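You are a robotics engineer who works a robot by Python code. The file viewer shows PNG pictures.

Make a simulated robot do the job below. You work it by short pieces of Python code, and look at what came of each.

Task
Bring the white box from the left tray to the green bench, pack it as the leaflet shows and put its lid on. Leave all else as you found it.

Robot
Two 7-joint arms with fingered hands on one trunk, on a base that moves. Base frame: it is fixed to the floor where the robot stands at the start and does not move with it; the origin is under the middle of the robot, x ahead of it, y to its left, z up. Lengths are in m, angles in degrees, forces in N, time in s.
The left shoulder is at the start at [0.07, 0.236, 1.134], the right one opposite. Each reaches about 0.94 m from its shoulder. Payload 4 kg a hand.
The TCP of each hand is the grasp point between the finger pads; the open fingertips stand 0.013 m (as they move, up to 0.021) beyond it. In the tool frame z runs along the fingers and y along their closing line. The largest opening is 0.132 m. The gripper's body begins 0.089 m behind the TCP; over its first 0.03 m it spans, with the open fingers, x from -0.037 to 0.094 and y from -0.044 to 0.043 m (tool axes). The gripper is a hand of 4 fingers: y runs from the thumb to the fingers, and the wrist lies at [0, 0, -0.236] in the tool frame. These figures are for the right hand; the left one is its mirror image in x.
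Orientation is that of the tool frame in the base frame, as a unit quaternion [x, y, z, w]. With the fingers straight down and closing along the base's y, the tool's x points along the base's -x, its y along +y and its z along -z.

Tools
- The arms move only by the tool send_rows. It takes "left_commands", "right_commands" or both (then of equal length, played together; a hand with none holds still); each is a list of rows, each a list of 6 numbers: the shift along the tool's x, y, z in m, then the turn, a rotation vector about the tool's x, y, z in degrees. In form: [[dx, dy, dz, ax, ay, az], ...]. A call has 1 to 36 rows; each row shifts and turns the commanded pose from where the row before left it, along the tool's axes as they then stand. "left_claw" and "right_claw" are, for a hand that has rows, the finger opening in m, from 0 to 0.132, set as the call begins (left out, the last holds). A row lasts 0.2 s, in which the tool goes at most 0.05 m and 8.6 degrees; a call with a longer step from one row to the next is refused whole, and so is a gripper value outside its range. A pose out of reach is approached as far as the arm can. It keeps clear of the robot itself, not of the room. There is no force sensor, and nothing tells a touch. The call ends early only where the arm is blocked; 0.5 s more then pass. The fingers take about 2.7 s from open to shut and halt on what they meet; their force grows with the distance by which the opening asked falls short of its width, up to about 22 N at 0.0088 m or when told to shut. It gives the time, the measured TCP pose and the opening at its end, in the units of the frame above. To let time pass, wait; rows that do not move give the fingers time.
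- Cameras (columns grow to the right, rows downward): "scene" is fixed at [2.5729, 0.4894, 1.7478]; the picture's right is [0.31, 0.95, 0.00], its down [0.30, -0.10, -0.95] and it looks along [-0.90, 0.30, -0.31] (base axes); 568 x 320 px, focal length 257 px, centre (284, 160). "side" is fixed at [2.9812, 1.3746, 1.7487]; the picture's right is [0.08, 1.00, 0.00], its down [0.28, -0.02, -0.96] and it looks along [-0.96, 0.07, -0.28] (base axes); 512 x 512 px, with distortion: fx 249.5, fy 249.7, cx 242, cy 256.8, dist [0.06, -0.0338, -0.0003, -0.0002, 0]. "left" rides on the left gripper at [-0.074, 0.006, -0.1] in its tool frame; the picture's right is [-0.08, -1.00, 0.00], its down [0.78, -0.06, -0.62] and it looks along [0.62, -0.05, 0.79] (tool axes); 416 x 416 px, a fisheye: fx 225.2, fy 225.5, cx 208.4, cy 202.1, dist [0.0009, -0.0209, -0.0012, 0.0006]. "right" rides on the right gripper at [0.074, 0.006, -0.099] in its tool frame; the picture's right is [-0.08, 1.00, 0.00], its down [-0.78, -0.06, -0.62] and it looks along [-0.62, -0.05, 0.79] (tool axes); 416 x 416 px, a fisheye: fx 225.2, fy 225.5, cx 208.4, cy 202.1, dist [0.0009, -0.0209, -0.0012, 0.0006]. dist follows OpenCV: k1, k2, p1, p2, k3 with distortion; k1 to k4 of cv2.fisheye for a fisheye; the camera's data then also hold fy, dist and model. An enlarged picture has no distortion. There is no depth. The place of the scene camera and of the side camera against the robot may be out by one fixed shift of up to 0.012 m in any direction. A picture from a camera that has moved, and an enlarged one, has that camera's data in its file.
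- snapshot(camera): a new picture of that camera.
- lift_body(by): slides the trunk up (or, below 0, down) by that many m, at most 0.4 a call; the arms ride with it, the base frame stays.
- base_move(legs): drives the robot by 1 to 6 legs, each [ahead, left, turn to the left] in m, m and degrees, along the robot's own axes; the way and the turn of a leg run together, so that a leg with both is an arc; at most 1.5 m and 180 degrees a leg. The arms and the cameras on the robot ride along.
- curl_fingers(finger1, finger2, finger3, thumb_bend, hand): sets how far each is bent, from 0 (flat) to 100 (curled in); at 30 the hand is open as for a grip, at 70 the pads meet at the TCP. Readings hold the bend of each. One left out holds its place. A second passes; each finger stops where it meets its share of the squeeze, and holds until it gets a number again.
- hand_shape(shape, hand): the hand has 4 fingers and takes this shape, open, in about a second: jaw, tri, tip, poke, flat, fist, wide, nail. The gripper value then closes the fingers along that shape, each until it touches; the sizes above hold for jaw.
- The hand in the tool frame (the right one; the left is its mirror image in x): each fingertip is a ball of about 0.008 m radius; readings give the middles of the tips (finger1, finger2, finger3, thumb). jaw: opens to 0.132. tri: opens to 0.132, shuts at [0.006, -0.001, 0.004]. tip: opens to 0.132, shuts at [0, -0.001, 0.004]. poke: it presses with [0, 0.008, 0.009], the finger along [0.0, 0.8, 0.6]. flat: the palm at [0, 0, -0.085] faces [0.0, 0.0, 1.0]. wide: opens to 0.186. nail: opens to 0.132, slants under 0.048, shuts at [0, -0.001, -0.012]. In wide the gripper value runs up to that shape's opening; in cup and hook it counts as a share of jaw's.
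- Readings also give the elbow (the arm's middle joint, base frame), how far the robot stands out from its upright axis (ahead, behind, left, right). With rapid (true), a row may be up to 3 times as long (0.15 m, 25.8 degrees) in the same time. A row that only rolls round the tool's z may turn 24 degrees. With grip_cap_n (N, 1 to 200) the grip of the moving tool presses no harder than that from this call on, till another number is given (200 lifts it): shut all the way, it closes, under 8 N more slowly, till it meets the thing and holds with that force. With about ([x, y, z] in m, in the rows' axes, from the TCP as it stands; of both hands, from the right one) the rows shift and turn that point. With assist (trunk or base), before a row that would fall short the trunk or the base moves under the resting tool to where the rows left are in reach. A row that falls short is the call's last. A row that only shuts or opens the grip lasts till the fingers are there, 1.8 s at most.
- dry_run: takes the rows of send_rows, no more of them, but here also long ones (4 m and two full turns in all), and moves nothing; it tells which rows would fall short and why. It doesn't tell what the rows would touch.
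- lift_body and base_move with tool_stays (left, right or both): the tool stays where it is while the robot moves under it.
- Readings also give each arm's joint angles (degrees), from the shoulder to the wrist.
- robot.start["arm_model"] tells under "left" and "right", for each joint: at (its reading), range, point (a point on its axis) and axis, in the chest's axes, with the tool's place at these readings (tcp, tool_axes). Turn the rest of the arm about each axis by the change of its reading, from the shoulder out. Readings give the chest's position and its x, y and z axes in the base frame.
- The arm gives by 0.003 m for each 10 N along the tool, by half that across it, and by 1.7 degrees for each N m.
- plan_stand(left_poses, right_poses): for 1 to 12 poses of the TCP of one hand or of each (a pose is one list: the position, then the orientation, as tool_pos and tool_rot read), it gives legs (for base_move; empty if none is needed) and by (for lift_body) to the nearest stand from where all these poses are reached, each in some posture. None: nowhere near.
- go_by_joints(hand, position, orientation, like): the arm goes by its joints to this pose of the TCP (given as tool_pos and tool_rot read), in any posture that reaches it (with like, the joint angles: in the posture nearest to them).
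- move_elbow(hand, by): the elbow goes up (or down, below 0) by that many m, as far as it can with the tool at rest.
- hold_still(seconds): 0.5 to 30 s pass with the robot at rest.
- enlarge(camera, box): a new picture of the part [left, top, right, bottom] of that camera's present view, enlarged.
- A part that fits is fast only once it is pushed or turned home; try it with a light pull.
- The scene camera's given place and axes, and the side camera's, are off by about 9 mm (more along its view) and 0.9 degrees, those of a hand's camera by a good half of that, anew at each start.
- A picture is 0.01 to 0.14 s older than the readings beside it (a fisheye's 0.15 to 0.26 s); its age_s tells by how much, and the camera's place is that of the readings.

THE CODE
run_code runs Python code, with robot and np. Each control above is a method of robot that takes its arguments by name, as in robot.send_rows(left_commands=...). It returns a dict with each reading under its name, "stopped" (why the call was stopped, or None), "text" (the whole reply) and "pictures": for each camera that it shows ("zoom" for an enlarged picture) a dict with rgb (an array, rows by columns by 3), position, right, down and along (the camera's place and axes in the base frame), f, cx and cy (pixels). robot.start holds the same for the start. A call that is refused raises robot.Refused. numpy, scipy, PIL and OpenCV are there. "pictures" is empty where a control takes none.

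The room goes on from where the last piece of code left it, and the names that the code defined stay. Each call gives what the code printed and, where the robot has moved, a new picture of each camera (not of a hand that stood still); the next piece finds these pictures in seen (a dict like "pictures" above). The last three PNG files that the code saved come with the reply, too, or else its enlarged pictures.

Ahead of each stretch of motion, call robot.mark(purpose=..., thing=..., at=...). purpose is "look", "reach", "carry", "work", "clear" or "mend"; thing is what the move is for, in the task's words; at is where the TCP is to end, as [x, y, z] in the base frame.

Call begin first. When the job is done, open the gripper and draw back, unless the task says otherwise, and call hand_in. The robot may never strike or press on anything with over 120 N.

Request:
begin()

```text
The code runs in /workdir/runs/start0.
clock: 0.0
left_tool_pos: [0.4142, 0.2544, 1.1484]
left_tool_rot: [0.0, 1.0, 0.0, -0.001]
left_grip_width: 0.1317
left_shape: jaw
left_bend: [30.0, 30.0, 30.0, 30.0]
left_fingertips: [[-0.0231, 0.0741, 0.0049], [0.0005, 0.0741, 0.0043], [0.0227, 0.0744, 0.0054], [-0.0005, -0.076, 0.0037]]
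left_joint angles: [-11.4, 146.5, 43.1, 110.8, -81.4, 57.5, -125.7]
left_elbow: [0.1501, 0.4089, 1.4244]
right_tool_pos: [0.475, -0.1029, 1.1661]
right_tool_rot: [0.001, 1.0, -0.001, -0.001]
right_grip_width: 0.1318
right_shape: jaw
right_bend: [30.0, 30.0, 30.0, 30.0]
right_fingertips: [[0.0235, 0.0734, 0.0049], [0.0, 0.0743, 0.0053], [-0.023, 0.0739, 0.0052], [-0.0005, -0.0754, 0.0037]]
right_joint angles: [152.9, 14.3, -121.4, 90.3, -83.7, 59.5, 61.5]
right_elbow: [0.2398, -0.2922, 1.4325]
trunk travel left (down, up): [-0.613, 0.327]
robot x, y, heading: [-0.002, 0.0002, 0.1]
stands out: [0.527, 0.288, 0.491, 0.372]
chest position: [0.0029, 0.0017, 1.1344]
chest axes: [[1.0, 0.0, -0.0027], [0.0, 1.0, -0.0007], [0.0027, 0.0007, 1.0]]
at 0 s; pictures: scene, right, left, side
```

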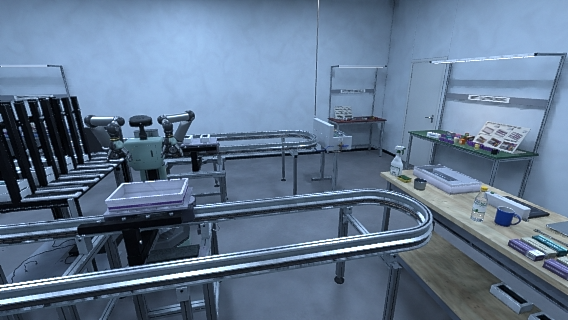

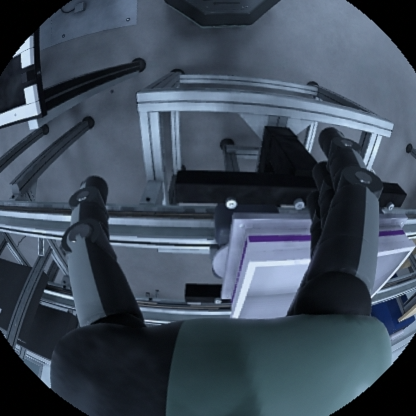

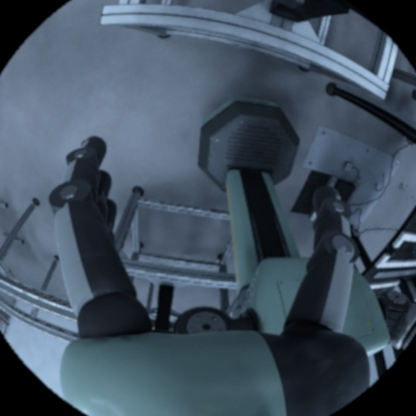

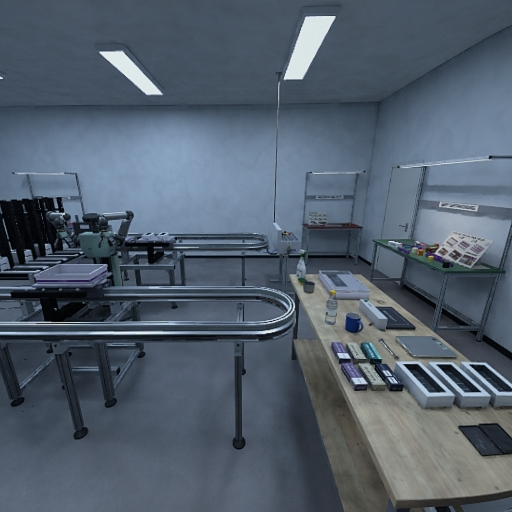

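```python
import json
print(robot.start.keys())
print({k:v for k,v in robot.start['arm_model'].items()})
from PIL import Image
def Z(cam, box, name):
    r = robot.enlarge(camera=cam, box=box)
    p = r['pictures']['zoom']
    Image.fromarray(p['rgb']).save(name)
    print(name, p['rgb'].shape, {k:v for k,v in p.items() if k!='rgb'})
    return p
z1=Z('scene',[410,90,550,190],'a.png')
z2=Z('side',[365,190,505,290],'b.png')
z3=Z('scene',[70,100,250,260],'c.png')
```

```text
dict_keys(['stopped', 'text', 'clock', 'left_tool_pos', 'left_tool_rot', 'left_grip_width', 'left_shape', 'left_bend', 'left_fingertips', 'left_joint angles', 'left_elbow', 'right_tool_pos', 'right_tool_rot', 'right_grip_width', 'right_shape', 'right_bend', 'right_fingertips', 'right_joint angles', 'right_elbow', 'trunk travel left (down, up)', 'robot x, y, heading', 'stands out', 'chest position', 'chest axes', 'pictures', 'arm_model'])
{'left': {'at': [-11.42, 146.49, 43.12, 110.78, -81.4, 57.48, -125.73], 'range': [[-66.0, 170.0], [-23.0, 147.0], [-147.0, 147.0], [2.0, 144.0], [-84.0, 84.0], [-115.0, 115.0], [-172.0, 172.0]], 'point': [[0.0669, 0.1615, 0.0006], [0.0669, 0.2348, 0.0006], [0.0839, 0.2922, 0.0859], [0.1483, 0.4085, 0.2919], [0.3525, 0.2142, 0.2966], [0.4064, 0.2529, 0.2547], [0.4067, 0.2529, 0.1997]], 'axis': [[0.0, -1.0, -0.0007], [0.9807, 0.0001, -0.1953], [-0.1629, -0.5515, -0.8181], [0.5916, 0.609, -0.5283], [-0.4324, -0.3134, -0.8455], [-0.5843, 0.8115, -0.002], [-0.0046, -0.0009, 1.0]], 'slides': [False, False, False, False, False, False, False], 'tcp': [0.4075, 0.2531, 0.0184], 'tool_axes': [[-1.0, -0.0005, -0.0046], [-0.0005, 1.0, 0.0009], [0.0046, 0.0009, -1.0]]}, 'right': {'at': [152.86, 14.31, -121.45, 90.33, -83.7, 59.46, 61.51], 'range': [[-66.0, 170.0], [-23.0, 147.0], [-147.0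, 147.0], [2.0, 144.0], [-84.0, 84.0], [-115.0, 115.0], [-172.0, 172.0]], 'point': [[0.0669, -0.163, 0.0004], [0.0669, -0.2362, 0.0003], [0.1128, -0.2621, 0.0903], [0.2372, -0.2963, 0.2987], [0.4075, -0.0719, 0.3108], [0.467, -0.1042, 0.2712], [0.4673, -0.1042, 0.2162]], 'axis': [[0.0, -1.0, -0.0007], [0.8911, 0.0003, -0.4537], [0.4396, -0.2477, 0.8634], [-0.7018, 0.5052, 0.5023], [0.4429, -0.2429, 0.8631], [0.4776, 0.8786, 0.0022], [0.0041, 0.0002, -1.0]], 'slides': [False, False, False, False, False, False, False], 'tcp': [0.468, -0.1042, 0.0349], 'tool_axes': [[-1.0, 0.0007, -0.0041], [0.0007, 1.0, 0.0002], [0.0041, 0.0002, -1.0]]}}
a.png (320, 568, 3) {'position': array([2.5729, 0.4894, 1.7478]), 'right': array([0.3109, 0.9504, 0.    ]), 'down': array([ 0.2989, -0.0978, -0.9492]), 'along': array([-0.9022,  0.2951, -0.3145]), 'f': 821.5, 'cx': -340.8, 'cy': 224.0, 'age_s': 0.124}
b.png (512, 512, 3) {'position': array([2.9812, 1.3746, 1.7487]), 'right': array([0.078, 0.997, 0.   ]), 'down': array([ 0.2784, -0.0218, -0.9602]), 'along': array([-0.9573,  0.0749, -0.2793]), 'f': 942.0, 'cx': -457.7, 'cy': 318.2, 'age_s': 0.106}
c.png (320, 568, 3) {'position': array([2.5729, 0.4894, 1.7478]), 'right': array([0.3109, 0.9504, 0.    ]), 'down': array([ 0.2989, -0.0978, -0.9492]), 'along': array([-0.9022,  0.2951, -0.3145]), 'f': 513.4, 'cx': 532.0, 'cy': 120.0, 'age_s': 0.124}
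at 0 s; pictures: a.png, b.png, c.png
```

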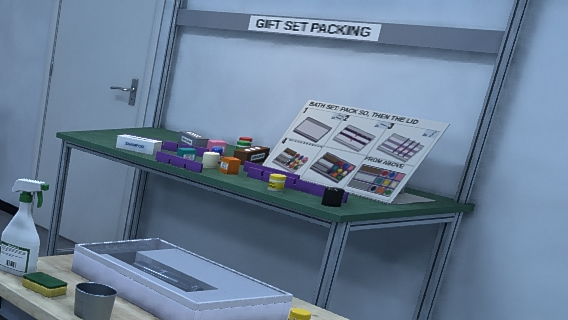

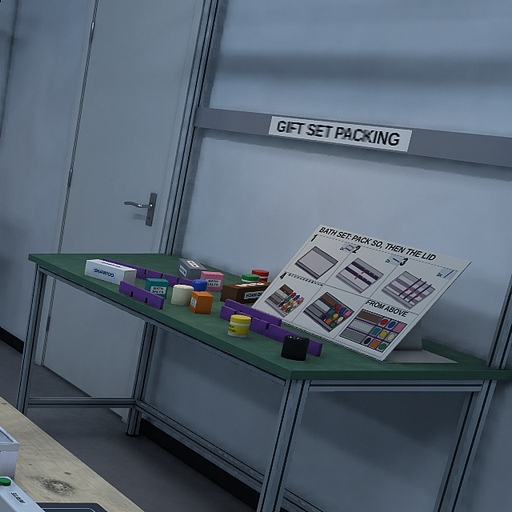

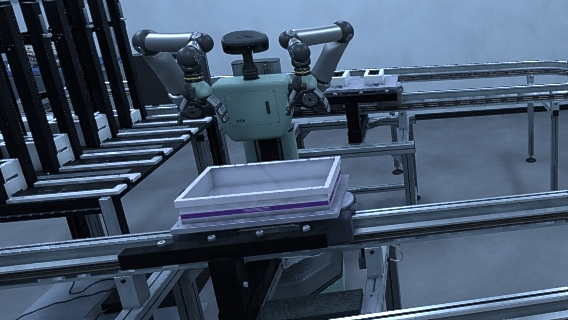

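```python
z1=Z('side',[437,228,497,276],'a.png')
z2=Z('scene',[470,118,535,158],'b.png')
z3=Z('side',[0,190,190,380],'c.png')
```

```text
a.png (512, 512, 3) {'position': array([2.9812, 1.3746, 1.7487]), 'right': array([0.078, 0.997, 0.   ]), 'down': array([ 0.2784, -0.0218, -0.9602]), 'along': array([-0.9573,  0.0749, -0.2793]), 'f': 2199.0, 'cx': -1679.9, 'cy': 296.9, 'age_s': 0.106}
b.png (320, 568, 3) {'position': array([2.5729, 0.4894, 1.7478]), 'right': array([0.3109, 0.9504, 0.    ]), 'down': array([ 0.2989, -0.0978, -0.9492]), 'along': array([-0.9022,  0.2951, -0.3145]), 'f': 2053.8, 'cx': -1464.0, 'cy': 336.0, 'age_s': 0.124}
c.png (512, 512, 3) {'position': array([2.9812, 1.3746, 1.7487]), 'right': array([0.078, 0.997, 0.   ]), 'down': array([ 0.2784, -0.0218, -0.9602]), 'along': array([-0.9573,  0.0749, -0.2793]), 'f': 680.3, 'cx': 647.7, 'cy': 180.7, 'age_s': 0.106}
at 0 s; pictures: a.png, b.png, c.png
```

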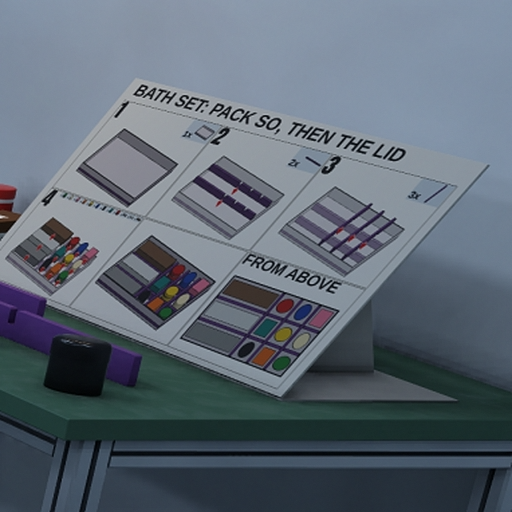

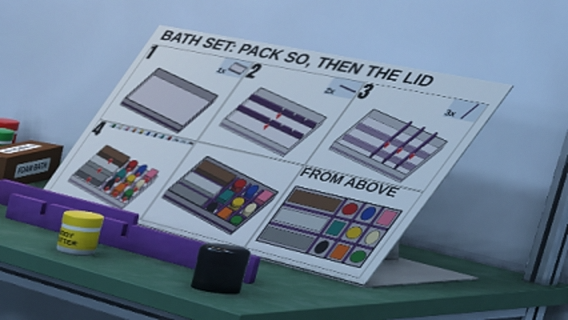

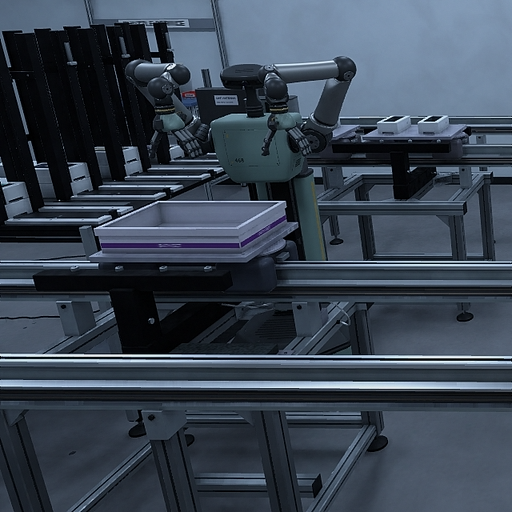

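```python
z1=Z('side',[280,235,400,355],'a.png')
z2=Z('side',[20,240,130,320],'b.png')
z3=Z('side',[110,205,200,275],'c.png')
```

```text
a.png (512, 512, 3) {'position': array([2.9812, 1.3746, 1.7487]), 'right': array([0.078, 0.997, 0.   ]), 'down': array([ 0.2784, -0.0218, -0.9602]), 'along': array([-0.9573,  0.0749, -0.2793]), 'f': 1074.2, 'cx': -159.3, 'cy': 93.3, 'age_s': 0.106}
b.png (512, 512, 3) {'position': array([2.9812, 1.3746, 1.7487]), 'right': array([0.078, 0.997, 0.   ]), 'down': array([ 0.2784, -0.0218, -0.9602]), 'along': array([-0.9573,  0.0749, -0.2793]), 'f': 1208.6, 'cx': 1047.3, 'cy': 145.0, 'age_s': 0.106}
c.png (512, 512, 3) {'position': array([2.9812, 1.3746, 1.7487]), 'right': array([0.078, 0.997, 0.   ]), 'down': array([ 0.2784, -0.0218, -0.9602]), 'along': array([-0.9573,  0.0749, -0.2793]), 'f': 1447.0, 'cx': 754.7, 'cy': 352.7, 'age_s': 0.106}
at 0 s; pictures: a.png, b.png, c.png
```

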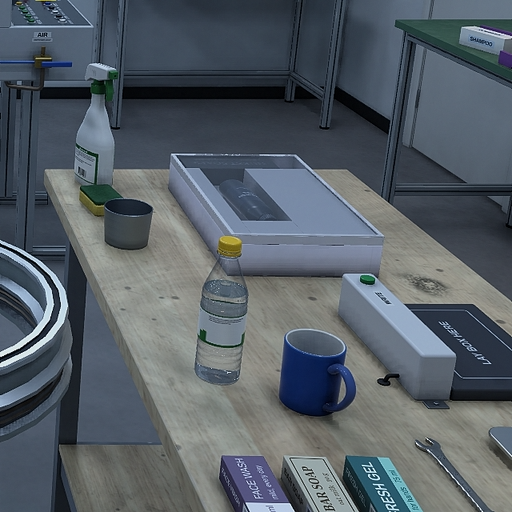

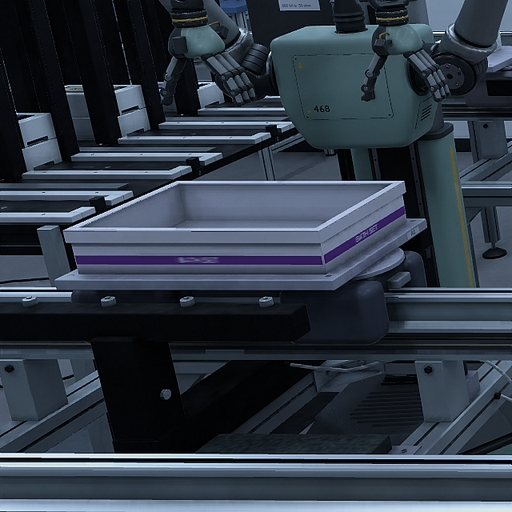

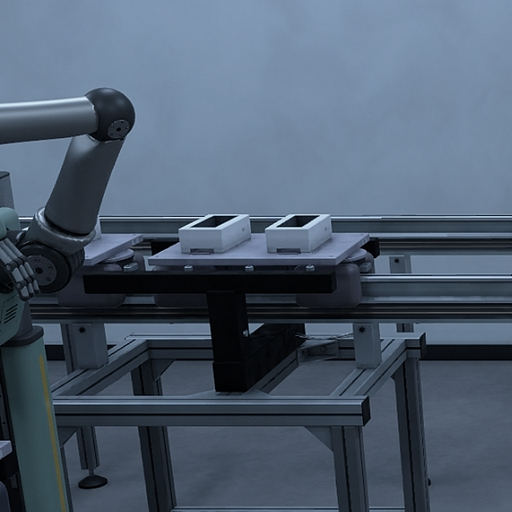

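```python
z1=Z('scene',[375,140,525,235],'a.png')
z2=Z('side',[290,165,380,255],'b.png')
z3=Z('scene',[80,165,220,245],'c.png')
```

```text
a.png (320, 568, 3) {'position': array([2.5729, 0.4894, 1.7478]), 'right': array([0.3109, 0.9504, 0.    ]), 'down': array([ 0.2989, -0.0978, -0.9492]), 'along': array([-0.9022,  0.2951, -0.3145]), 'f': 864.7, 'cx': -275.2, 'cy': 67.4, 'age_s': 0.124}
b.png (512, 512, 3) {'position': array([2.9812, 1.3746, 1.7487]), 'right': array([0.078, 0.997, 0.   ]), 'down': array([ 0.2784, -0.0218, -0.9602]), 'along': array([-0.9573,  0.0749, -0.2793]), 'f': 1433.8, 'cx': -271.9, 'cy': 521.8, 'age_s': 0.106}
c.png (320, 568, 3) {'position': array([2.5729, 0.4894, 1.7478]), 'right': array([0.3109, 0.9504, 0.    ]), 'down': array([ 0.2989, -0.0978, -0.9492]), 'along': array([-0.9022,  0.2951, -0.3145]), 'f': 1026.9, 'cx': 820.0, 'cy': -20.0, 'age_s': 0.124}
at 0 s; pictures: a.png, b.png, c.png
```

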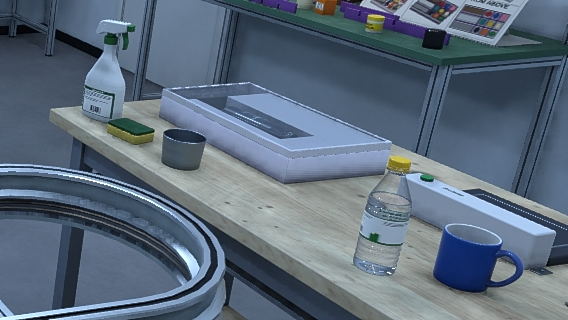

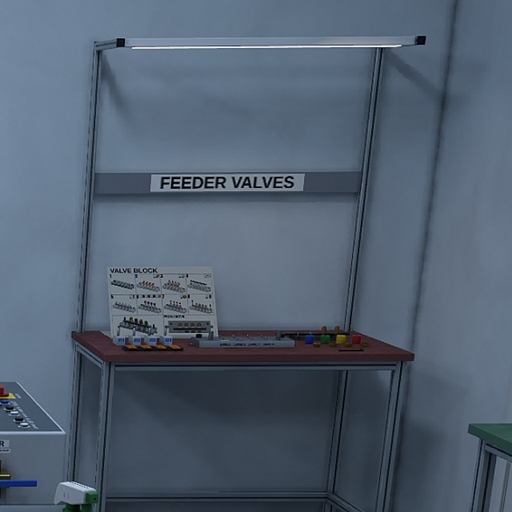

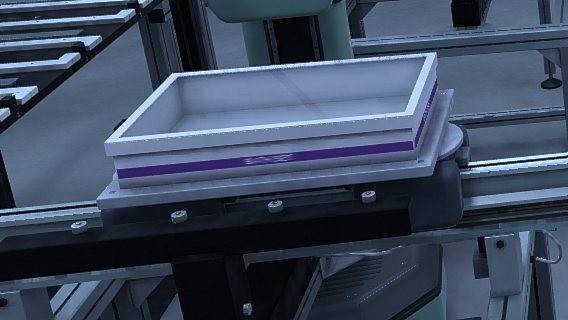

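```python
for k,v in robot.start['pictures'].items():
    print(k,{a:b for a,b in v.items() if a!='rgb'})
z1=Z('right',[200,180,416,396],'a.png')
r=robot.snapshot(camera='right'); Image.fromarray(r['pictures']['right']['rgb']).rotate(180).resize((1040,1040),Image.LANCZOS).save('b.png')
r=robot.snapshot(camera='left'); Image.fromarray(r['pictures']['left']['rgb']).resize((1040,1040),Image.LANCZOS).save('c.png')
```

```text
scene {'position': array([2.5729, 0.4894, 1.7478]), 'right': array([0.3109, 0.9504, 0.    ]), 'down': array([ 0.2989, -0.0978, -0.9492]), 'along': array([-0.9022,  0.2951, -0.3145]), 'f': 256.7, 'cx': 284.0, 'cy': 160.0, 'age_s': 0.124}
right {'position': array([ 0.3996, -0.0971,  1.2649]), 'right': array([ 7.820e-02,  9.969e-01, -9.000e-04]), 'down': array([ 0.7854, -0.061 ,  0.616 ]), 'along': array([ 0.614 , -0.0488, -0.7878]), 'f': 225.2, 'cx': 208.4, 'cy': 202.1, 'fy': 225.5, 'dist': array([ 0.0009, -0.0209, -0.0012,  0.0006]), 'model': 'fisheye', 'age_s': 0.223}
left {'position': array([0.4883, 0.2599, 1.2491]), 'right': array([ 7.78e-02, -9.97e-01,  3.00e-04]), 'down': array([-0.7846, -0.0611,  0.6171]), 'along': array([-0.6152, -0.0482, -0.7869]), 'f': 225.2, 'cx': 208.4, 'cy': 202.1, 'fy': 225.5, 'dist': array([ 0.0009, -0.0209, -0.0012,  0.0006]), 'model': 'fisheye', 'age_s': 0.232}
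side {'position': array([2.9812, 1.3746, 1.7487]), 'right': array([0.078, 0.997, 0.   ]), 'down': array([ 0.2784, -0.0218, -0.9602]), 'along': array([-0.9573,  0.0749, -0.2793]), 'f': 249.5, 'cx': 242.0, 'cy': 256.8, 'fy': 249.7, 'dist': array([ 0.06  , -0.0338, -0.0003, -0.0002,  0.    ]), 'model': 'radial', 'age_s': 0.106}
a.png (416, 416, 3) {'position': array([ 0.3996, -0.0971,  1.2649]), 'right': array([ 7.820e-02,  9.969e-01, -9.000e-04]), 'down': array([ 0.7854, -0.061 ,  0.616 ]), 'along': array([ 0.614 , -0.0488, -0.7878]), 'f': 181.7, 'cx': 26.2, 'cy': 26.2, 'age_s': 0.223}
at 0 s; pictures: a.png, b.png, c.png
```

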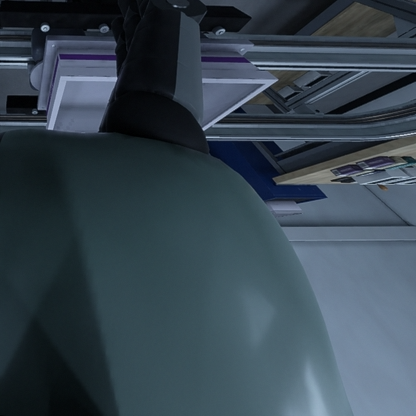

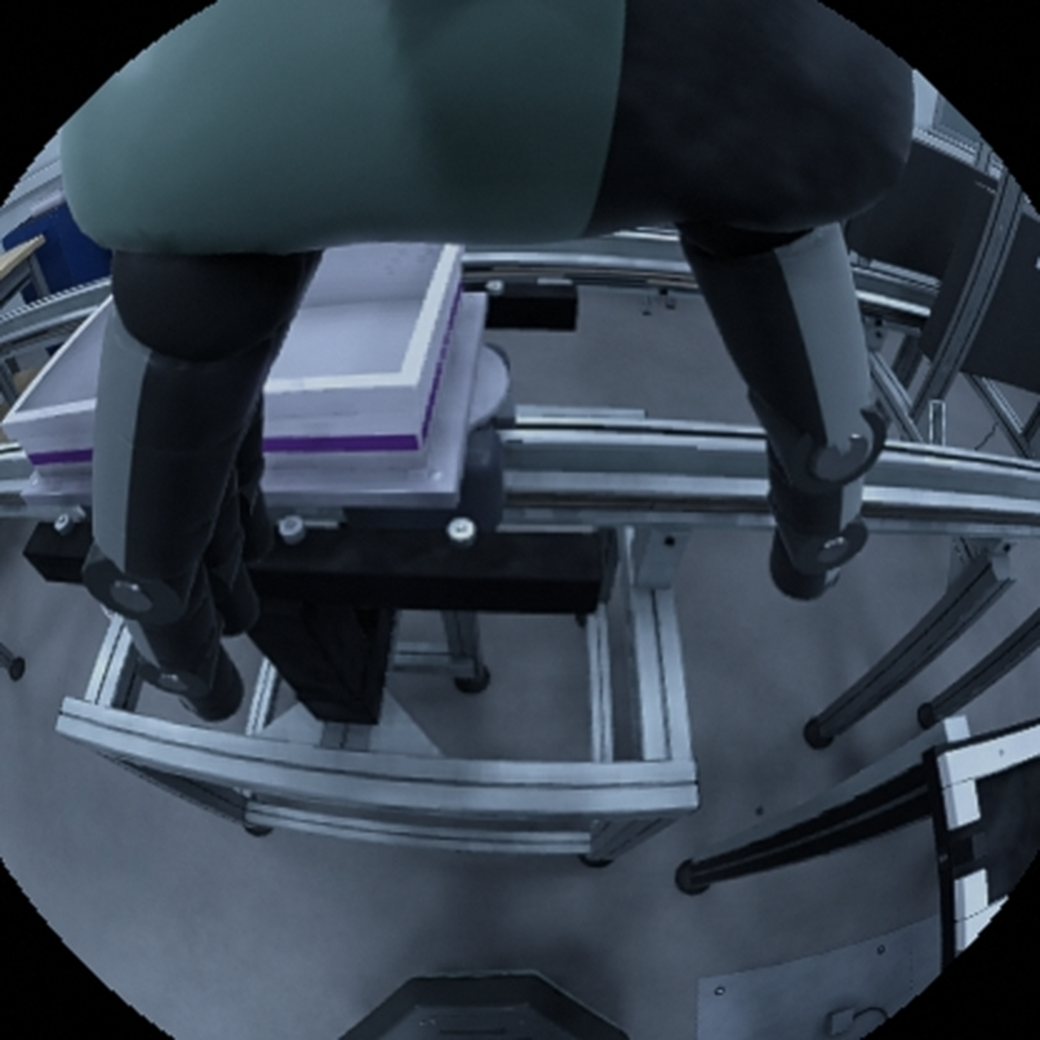

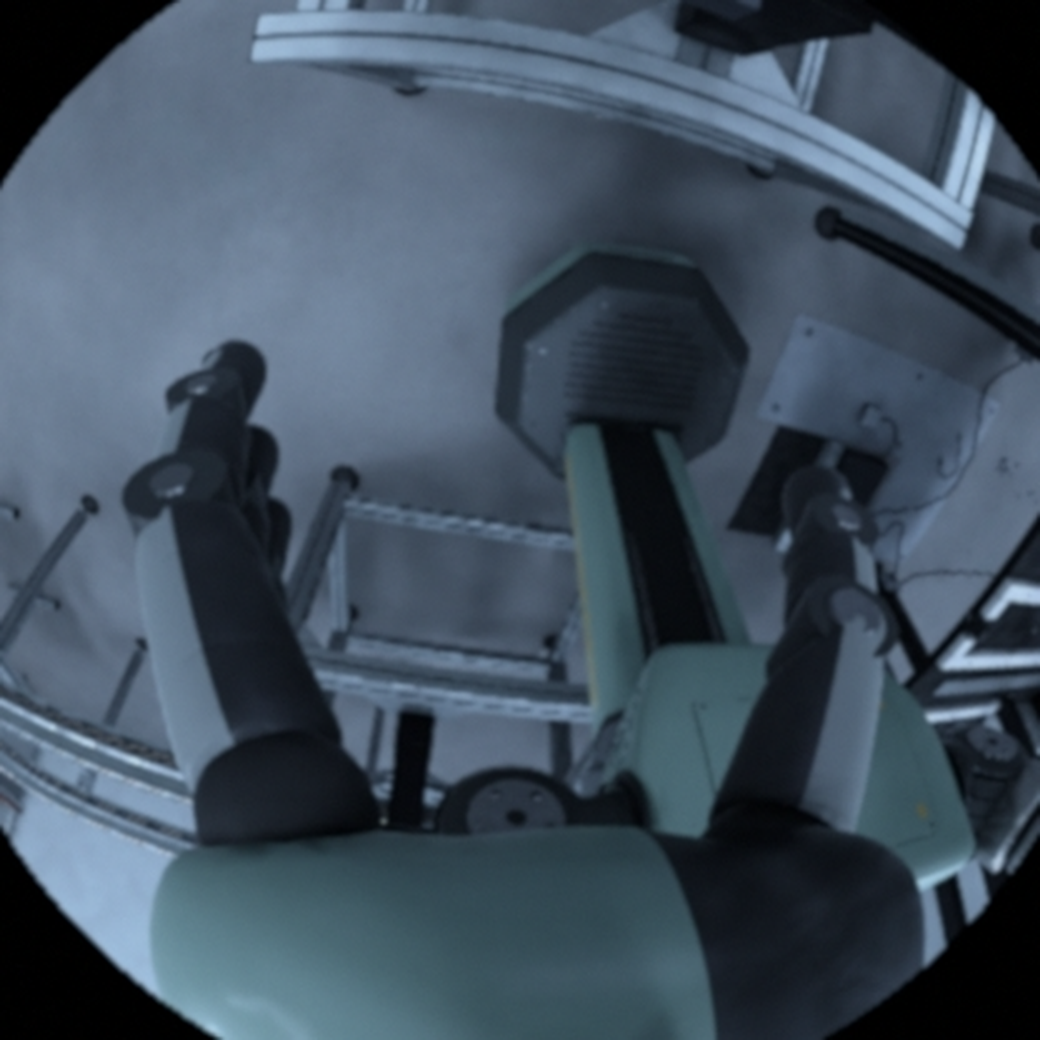

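```python
import cv2, pickle
from scipy.spatial.transform import Rotation as Rot
from scipy.optimize import least_squares
from PIL import ImageDraw
np.set_printoptions(precision=4, suppress=True, linewidth=160)
def camR(p): return np.stack([p['right'],p['down'],p['along']],1)
def ray(p,u,v):
    fy=p.get('fy',p['f']); m=p.get('model')
    x=(u-p['cx'])/p['f']; y=(v-p['cy'])/fy
    if m=='fisheye':
        k=p['dist']; td=np.hypot(x,y); t=td
        for _ in range(20):
            t=t-(t*(1+k[0]*t**2+k[1]*t**4+k[2]*t**6+k[3]*t**8)-td)/(1+3*k[0]*t**2+5*k[1]*t**4+7*k[2]*t**6+9*k[3]*t**8)
        d=np.array([np.sin(t)*x/max(td,1e-9),np.sin(t)*y/max(td,1e-9),np.cos(t)])
    elif m=='radial':
        K=np.array([[p['f'],0,p['cx']],[0,fy,p['cy']],[0,0,1]])
        q=cv2.undistortPoints(np.array([[[u,v]]],float),K,np.array(p['dist']))[0,0]; d=np.array([q[0],q[1],1])
    else: d=np.array([x,y,1.])
    d=camR(p)@d
    return np.array(p['position']),d/np.linalg.norm(d)
def proj(p,P):
    P=np.atleast_2d(np.array(P,float)); c=(P-p['position'])@camR(p); fy=p.get('fy',p['f']); m=p.get('model')
    if m=='fisheye':
        k=p['dist']; r=np.hypot(c[:,0],c[:,1]); t=np.arctan2(r,c[:,2]); td=t*(1+k[0]*t**2+k[1]*t**4+k[2]*t**6+k[3]*t**8)
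        x=td*c[:,0]/np.maximum(r,1e-9); y=td*c[:,1]/np.maximum(r,1e-9)
    else:
        x=c[:,0]/c[:,2]; y=c[:,1]/c[:,2]
        if m=='radial':
            k1,k2,p1,p2,k3=p['dist']; r2=x*x+y*y; s=1+k1*r2+k2*r2**2+k3*r2**3
            x,y=x*s+2*p1*x*y+p2*(r2+2*x*x), y*s+p1*(r2+2*y*y)+2*p2*x*y
    return np.stack([p['cx']+p['f']*x,p['cy']+fy*y],1)
def onz(p,u,v,z):
    o,d=ray(p,u,v); return o+d*(z-o[2])/d[2]
def tri(*obs):
    A=np.zeros((3,3));b=np.zeros(3);rs=[ray(*o) for o in obs]
    for o,d in rs:
        M=np.eye(3)-np.outer(d,d);A+=M;b+=M@o
    P=np.linalg.solve(A,b)
    return P,[round(float(np.linalg.norm(np.cross(P-o,d))),4) for o,d in rs]
def Z(cam, box, name=None, s=1, quiet=True):
    p = robot.enlarge(camera=cam, box=box)['pictures']['zoom']
    if name: show(p,name,s)
    return p
def show(p,name,s=1,pts=None,grid=0,gain=1.0):
    a=p['rgb']
    if gain!=1: a=np.clip(a.astype(float)*gain,0,255).astype(np.uint8)
    im=Image.fromarray(a); im=im.resize((int(im.width*s),int(im.height*s)),Image.LANCZOS)
    d=ImageDraw.Draw(im)
    if grid:
        for x in range(0,a.shape[1],grid): d.line([(x*s,0),(x*s,6)],fill=(255,255,0)); d.text((x*s+2,6),str(x),fill=(255,255,0))
        for y in range(0,a.shape[0],grid): d.line([(0,y*s),(6,y*s)],fill=(255,255,0)); d.text((8,y*s-4),str(y),fill=(255,255,0))
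    if pts is not None:
        for u,v in proj(p,pts): d.ellipse([u*s-2,v*s-2,u*s+2,v*s+2],outline=(255,0,0))
    im.save(name)
bs=Z('scene',[98,168,200,226],'a.png',2)
bd=Z('side',[28,236,114,322],'b.png',2)
br=Z('right',[210,190,416,330],'c.png',2)
```

```text
at 0 s; pictures: a.png, b.png, c.png
```

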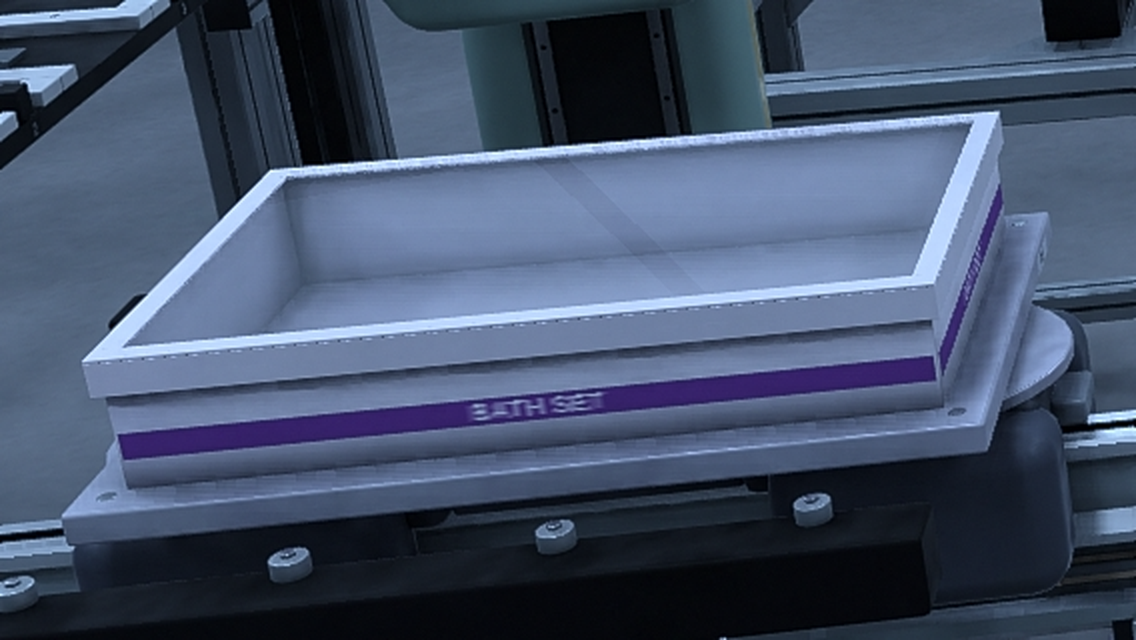

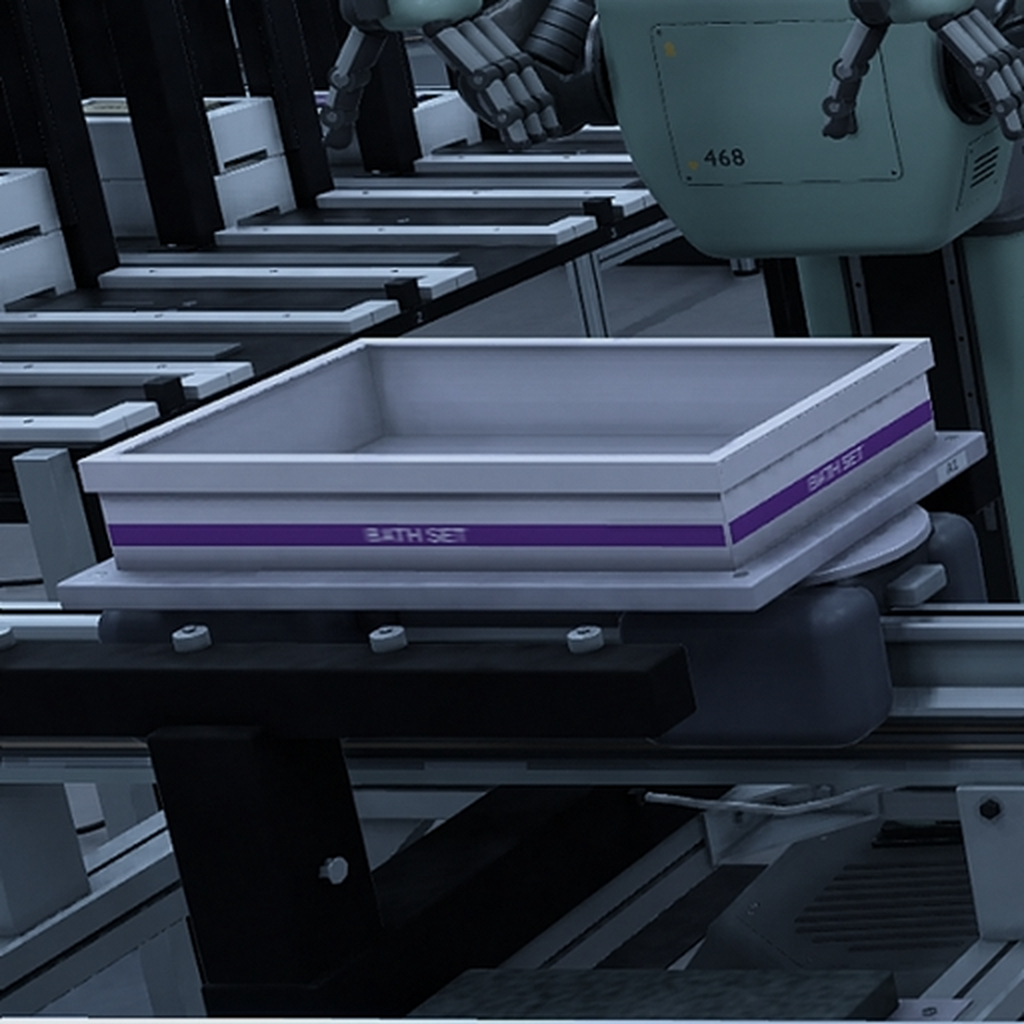

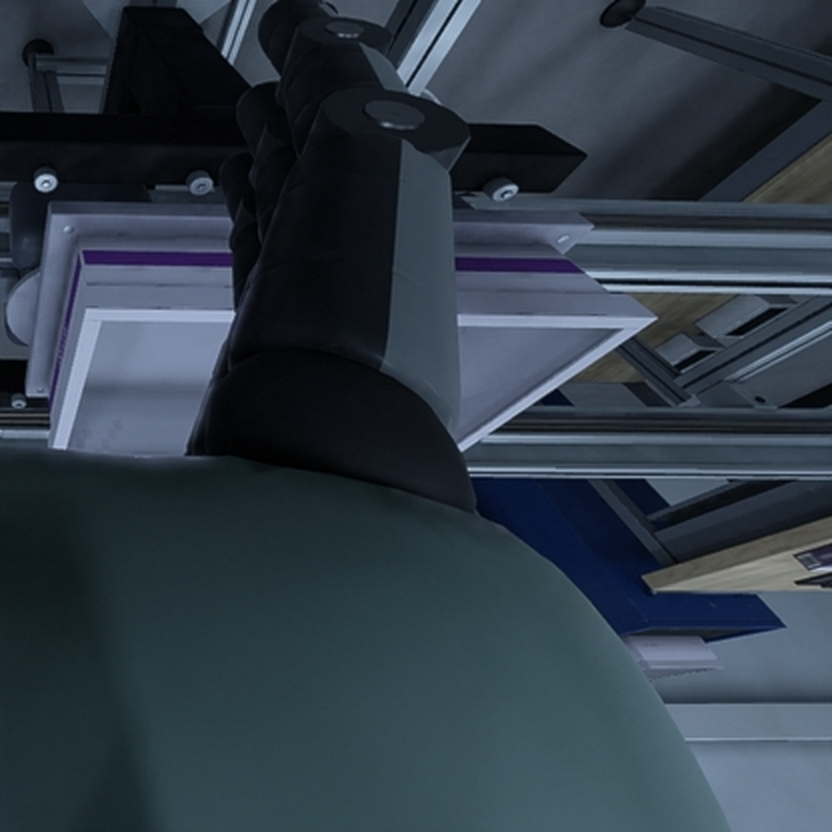

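```python
def T2(a,pa,b,pb,s=2): return tri((a,pa[0]/s,pa[1]/s),(b,pb[0]/s,pb[1]/s))
for n,pa,pb in [('lid near -y',(82,361),(79,462)),('lid near +y',(935,283),(719,461)),('lid far +y',(1000,112),(931,339)),('lid far -y',(272,169),(360,338)),
 ('skirt near -y',(89,398),(85,491)),('skirt near +y',(935,319),(721,493)),('bot near -y',(127,488),(117,570)),('bot near +y',(942,406),(732,570)),
 ('tray near -y',(62,517),(58,584)),('tray near +y',(987,425),(755,586)),('tray far +y',(1048,212),(984,433))]:
    print(n,T2(bs,pa,bd,pb))
print(tri((bs,500,56),(bd,465.5,169.5),(br,328,159)))
print(tri((bs,136,84.5),(bd,180,169),(br,42.5,154.5)))
gs=Z('scene',[400,110,545,190],'a.png',2)
gd=Z('side',[368,200,508,340],'b.png',2)
```

```text
lid near -y (array([ 1.0278, -0.0643,  1.0739]), [0.0032, 0.0032])
lid near +y (array([1.053 , 0.3437, 1.0701]), [0.0013, 0.0013])
lid far +y (array([0.8   , 0.3709, 1.0695]), [0.0001, 0.0001])
lid far -y (array([ 0.7835, -0.0337,  1.0768]), [0.0015, 0.0015])
skirt near -y (array([ 1.028 , -0.065 ,  1.0535]), [0.0028, 0.0028])
skirt near +y (array([1.052, 0.341, 1.048]), [0.0016, 0.0016])
bot near -y (array([ 1.0232, -0.0601,  0.9971]), [0.0036, 0.0036])
bot near +y (array([1.0495, 0.3381, 0.9935]), [0.002, 0.002])
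tray near -y (array([ 1.0426, -0.084 ,  0.9957]), [0.0032, 0.0032])
tray near +y (array([1.0708, 0.3618, 0.9896]), [0.0013, 0.0013])
tray far +y (array([0.7835, 0.3909, 0.9906]), [0.0003, 0.0003])
(array([0.7404, 0.359 , 1.0504]), [0.0088, 0.0142, 0.008])
(array([ 0.7088, -0.0623,  1.0491]), [0.0069, 0.0178, 0.0119])
at 0 s; pictures: a.png, b.png
```

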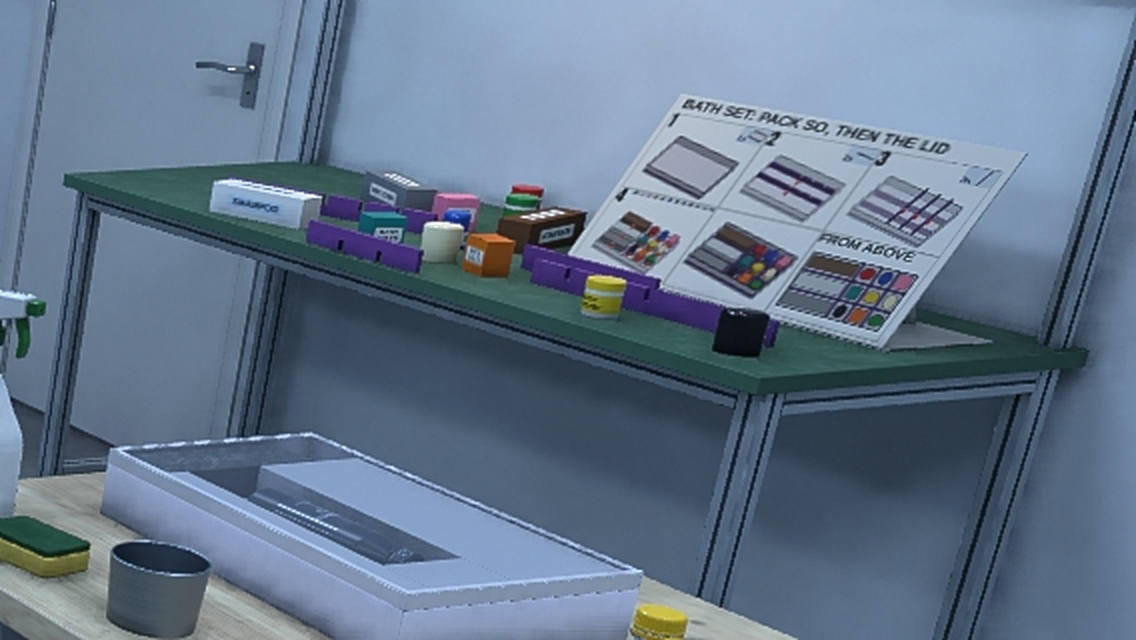

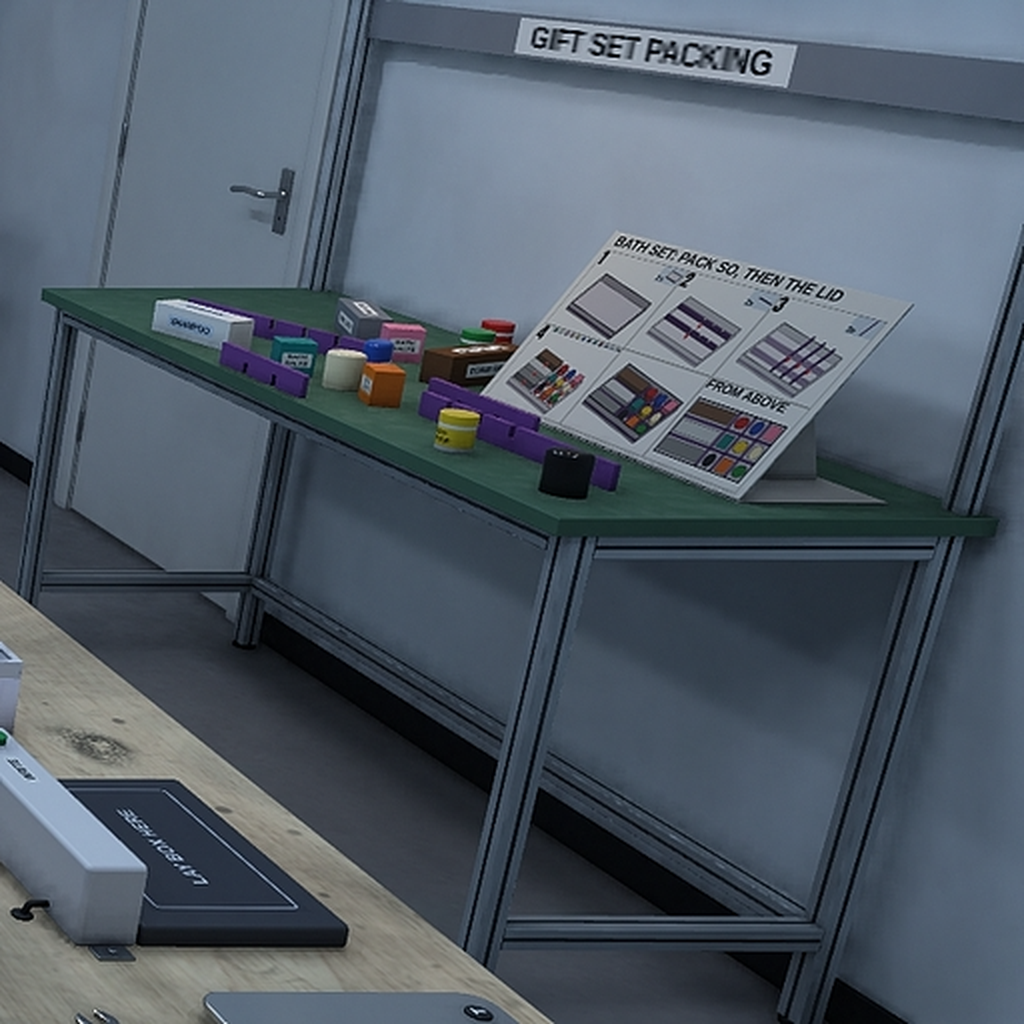

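```python
pairs=[('bench front -x',(64,174),(42,289)),('bench front +x',(757,377),(556,519)),('bench back +x',(1088,349),(1000,518)),('bench back -x',(305,160),(325,289)),
('leaf TL',(682,93),(614,231)),('leaf TR',(1028,153),(915,304)),('leaf BR',(886,350),(740,502)),
('shampoo top front L',(212,182),(154,302)),('black top',(742,311),(568,453)),('yellow top',(606,280),(459,412)),('orange',(490,237),(383,367)),('cream',(443,225),(346,353)),('red',(528,187),(498,322)),('div1 L',(309,221),(223,344)),('div1 R',(422,251),(309,375)),('door handle',(197,65),(231,189))]
for n,pa,pb in pairs: print(n,T2(gs,pa,gd,pb))
S0=robot.snapshot(camera='scene')['pictures']['scene']; D0=robot.snapshot(camera='side')['pictures']['side']
cs=Z('scene',[200,100,440,235],'a.png',2)
cd=Z('side',[190,190,350,350],'b.png',2)
```

```text
bench front -x (array([-0.7554,  3.7345,  0.8792]), [0.0153, 0.0153])
bench front +x (array([0.7024, 3.6149, 0.8778]), [0.0082, 0.0082])
bench back +x (array([0.7722, 4.2055, 0.8858]), [0.0099, 0.0099])
bench back -x (array([-0.7158,  4.3483,  0.8776]), [0.0151, 0.0151])
leaf TL (array([0.1761, 4.1148, 1.1772]), [0.0111, 0.0111])
leaf TR (array([0.6964, 4.0755, 1.1744]), [0.0095, 0.0095])
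leaf BR (array([0.6896, 3.9007, 0.8892]), [0.0099, 0.0099])
shampoo top front L (array([-0.3823,  3.7316,  0.9368]), [0.0132, 0.0132])
black top (array([0.6064, 3.7037, 0.9423]), [0.0082, 0.0082])
yellow top (array([0.4002, 3.7091, 0.9406]), [0.0118, 0.0118])
orange (array([0.1418, 3.7887, 0.9436]), [0.0114, 0.0114])
cream (array([0.0521, 3.7917, 0.9445]), [0.012, 0.012])
red (array([-0.1293,  4.2262,  0.9466]), [0.0139, 0.0139])
div1 L (array([-0.1352,  3.7043,  0.9158]), [0.0118, 0.0118])
div1 R (array([0.0998, 3.6932, 0.9185]), [0.0134, 0.0134])
door handle (array([-0.9976,  4.302 ,  1.0469]), [0.0175, 0.0175])
at 0 s; pictures: a.png, b.png
```

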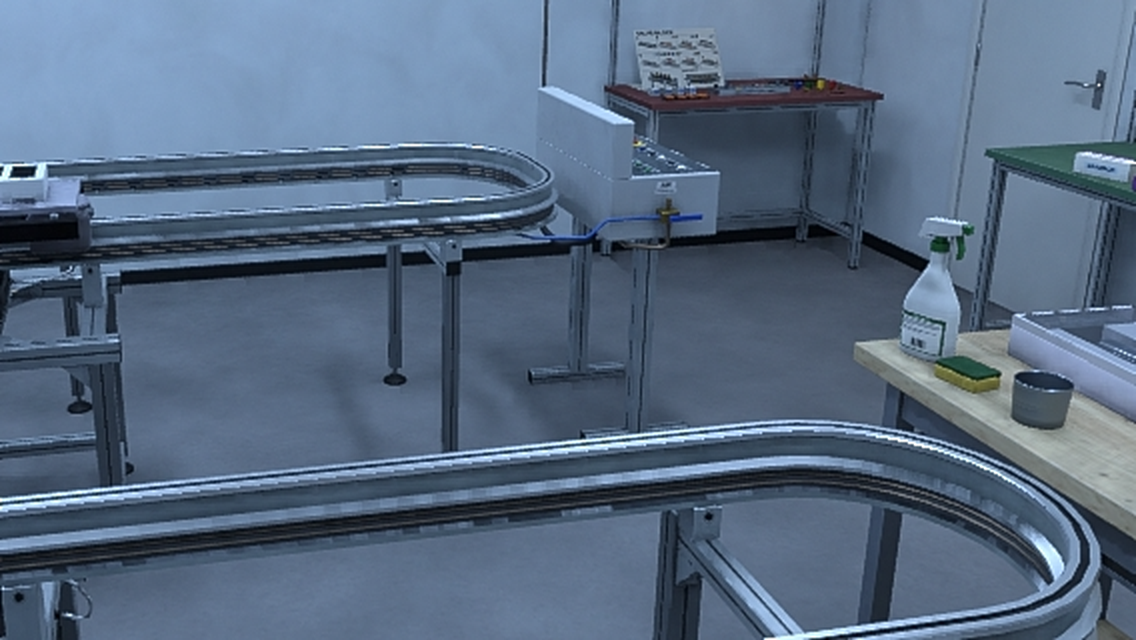

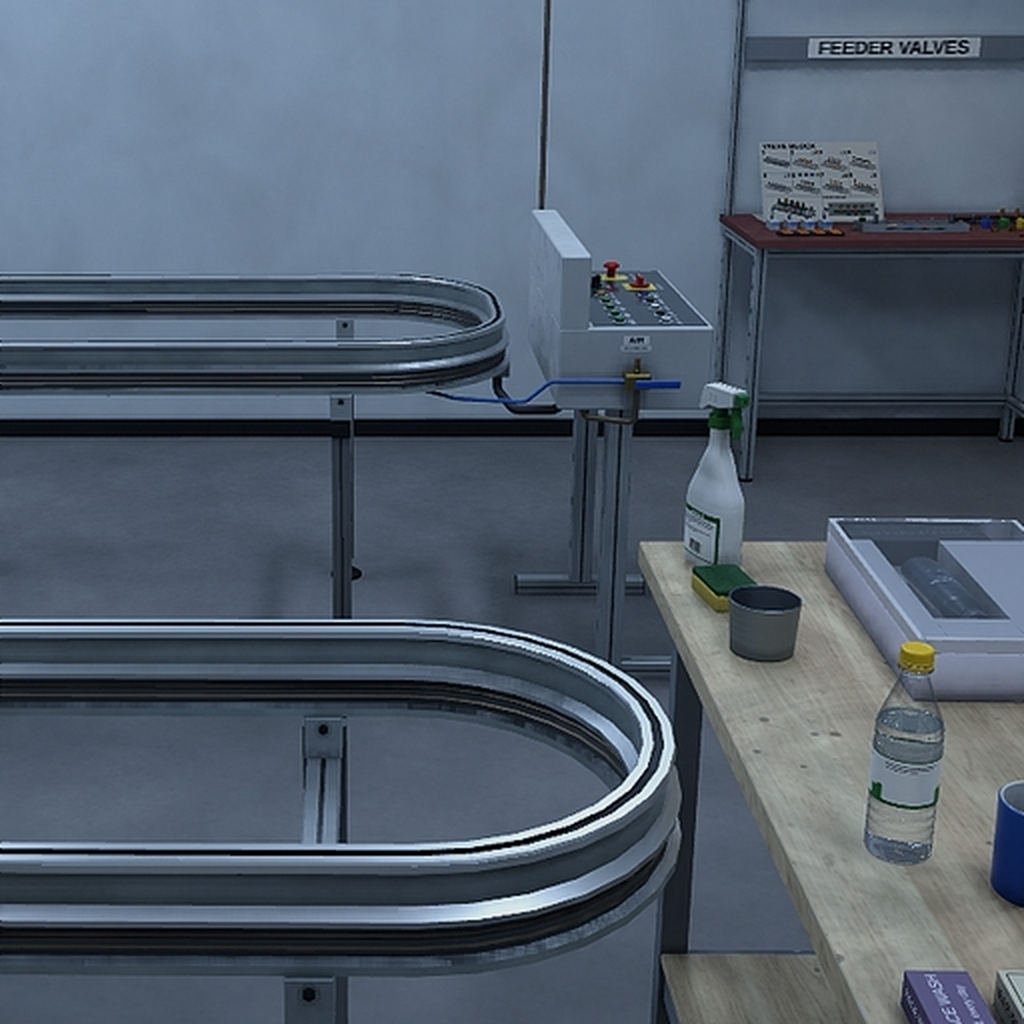

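```python
for n,pa,pb in [('table corner',(855,343),(639,544)),('panel top near L',(614,125),(562,259)),('panel top near R',(633,122),(589,258)),('panel front near',(719,172),(711,327)),('panel top far L',(538,88),(531,210)),('foot far L',(530,377),(515,586)),('valve tip',(702,217),(680,385)),('red bench fl',(655,100),(757,243)),('spray top',(935,219),(718,385))]:
    print(n,T2(cs,pa,cd,pb))
def tips(r,h):
    R=Rot.from_quat(r[h+'_tool_rot']); return np.array(r[h+'_tool_pos'])+R.apply(np.array(r[h+'_fingertips']))
tp=np.vstack([tips(robot.start,'left'),tips(robot.start,'right')])
hs=Z('scene',[100,128,190,168]); hd=Z('side',[48,215,128,275])
show(hs,'a.png',2,tp,gain=1.5); show(hd,'b.png',2,tp,gain=1.5)
print(proj(hs,tp)*2); print(proj(hd,tp)*2)
```

```text
table corner (array([0.7734, 2.0021, 0.9106]), [0.0036, 0.0036])
panel top near L (array([-0.5281,  2.1596,  1.0949]), [0.0119, 0.0119])
panel top near R (array([-0.53  ,  2.2215,  1.0978]), [0.0101, 0.0101])
panel front near (array([-0.4954,  2.5002,  0.94  ]), [0.0125, 0.0125])
panel top far L (array([-1.1843,  2.2183,  1.1022]), [0.016, 0.016])
foot far L (array([-1.1118,  2.1945,  0.0754]), [0.0124, 0.0124])
valve tip (array([-0.443 ,  2.4209,  0.8207]), [0.0116, 0.0116])
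red bench fl (array([-1.9087,  3.088 ,  0.8889]), [0.0075, 0.0075])
spray top (array([0.8479, 2.0811, 1.1714]), [0.0053, 0.0053])
[[1043.2342  394.7447]
 [1044.7648  383.6317]
 [1046.9847  375.7879]
 [ 790.8633  404.519 ]
 [ 402.3054  427.4133]
 [ 395.2086  439.3427]
 [ 385.5009  450.679 ]
 [ 103.9226  460.8157]]
[[890.8198 529.4317]
 [902.7815 521.2602]
 [914.5369 515.7896]
 [698.8763 524.4521]
 [384.244  520.0226]
 [368.4522 528.0948]
 [350.7685 535.5162]
 [155.2034 529.4526]]
at 0 s; pictures: a.png, b.png
```

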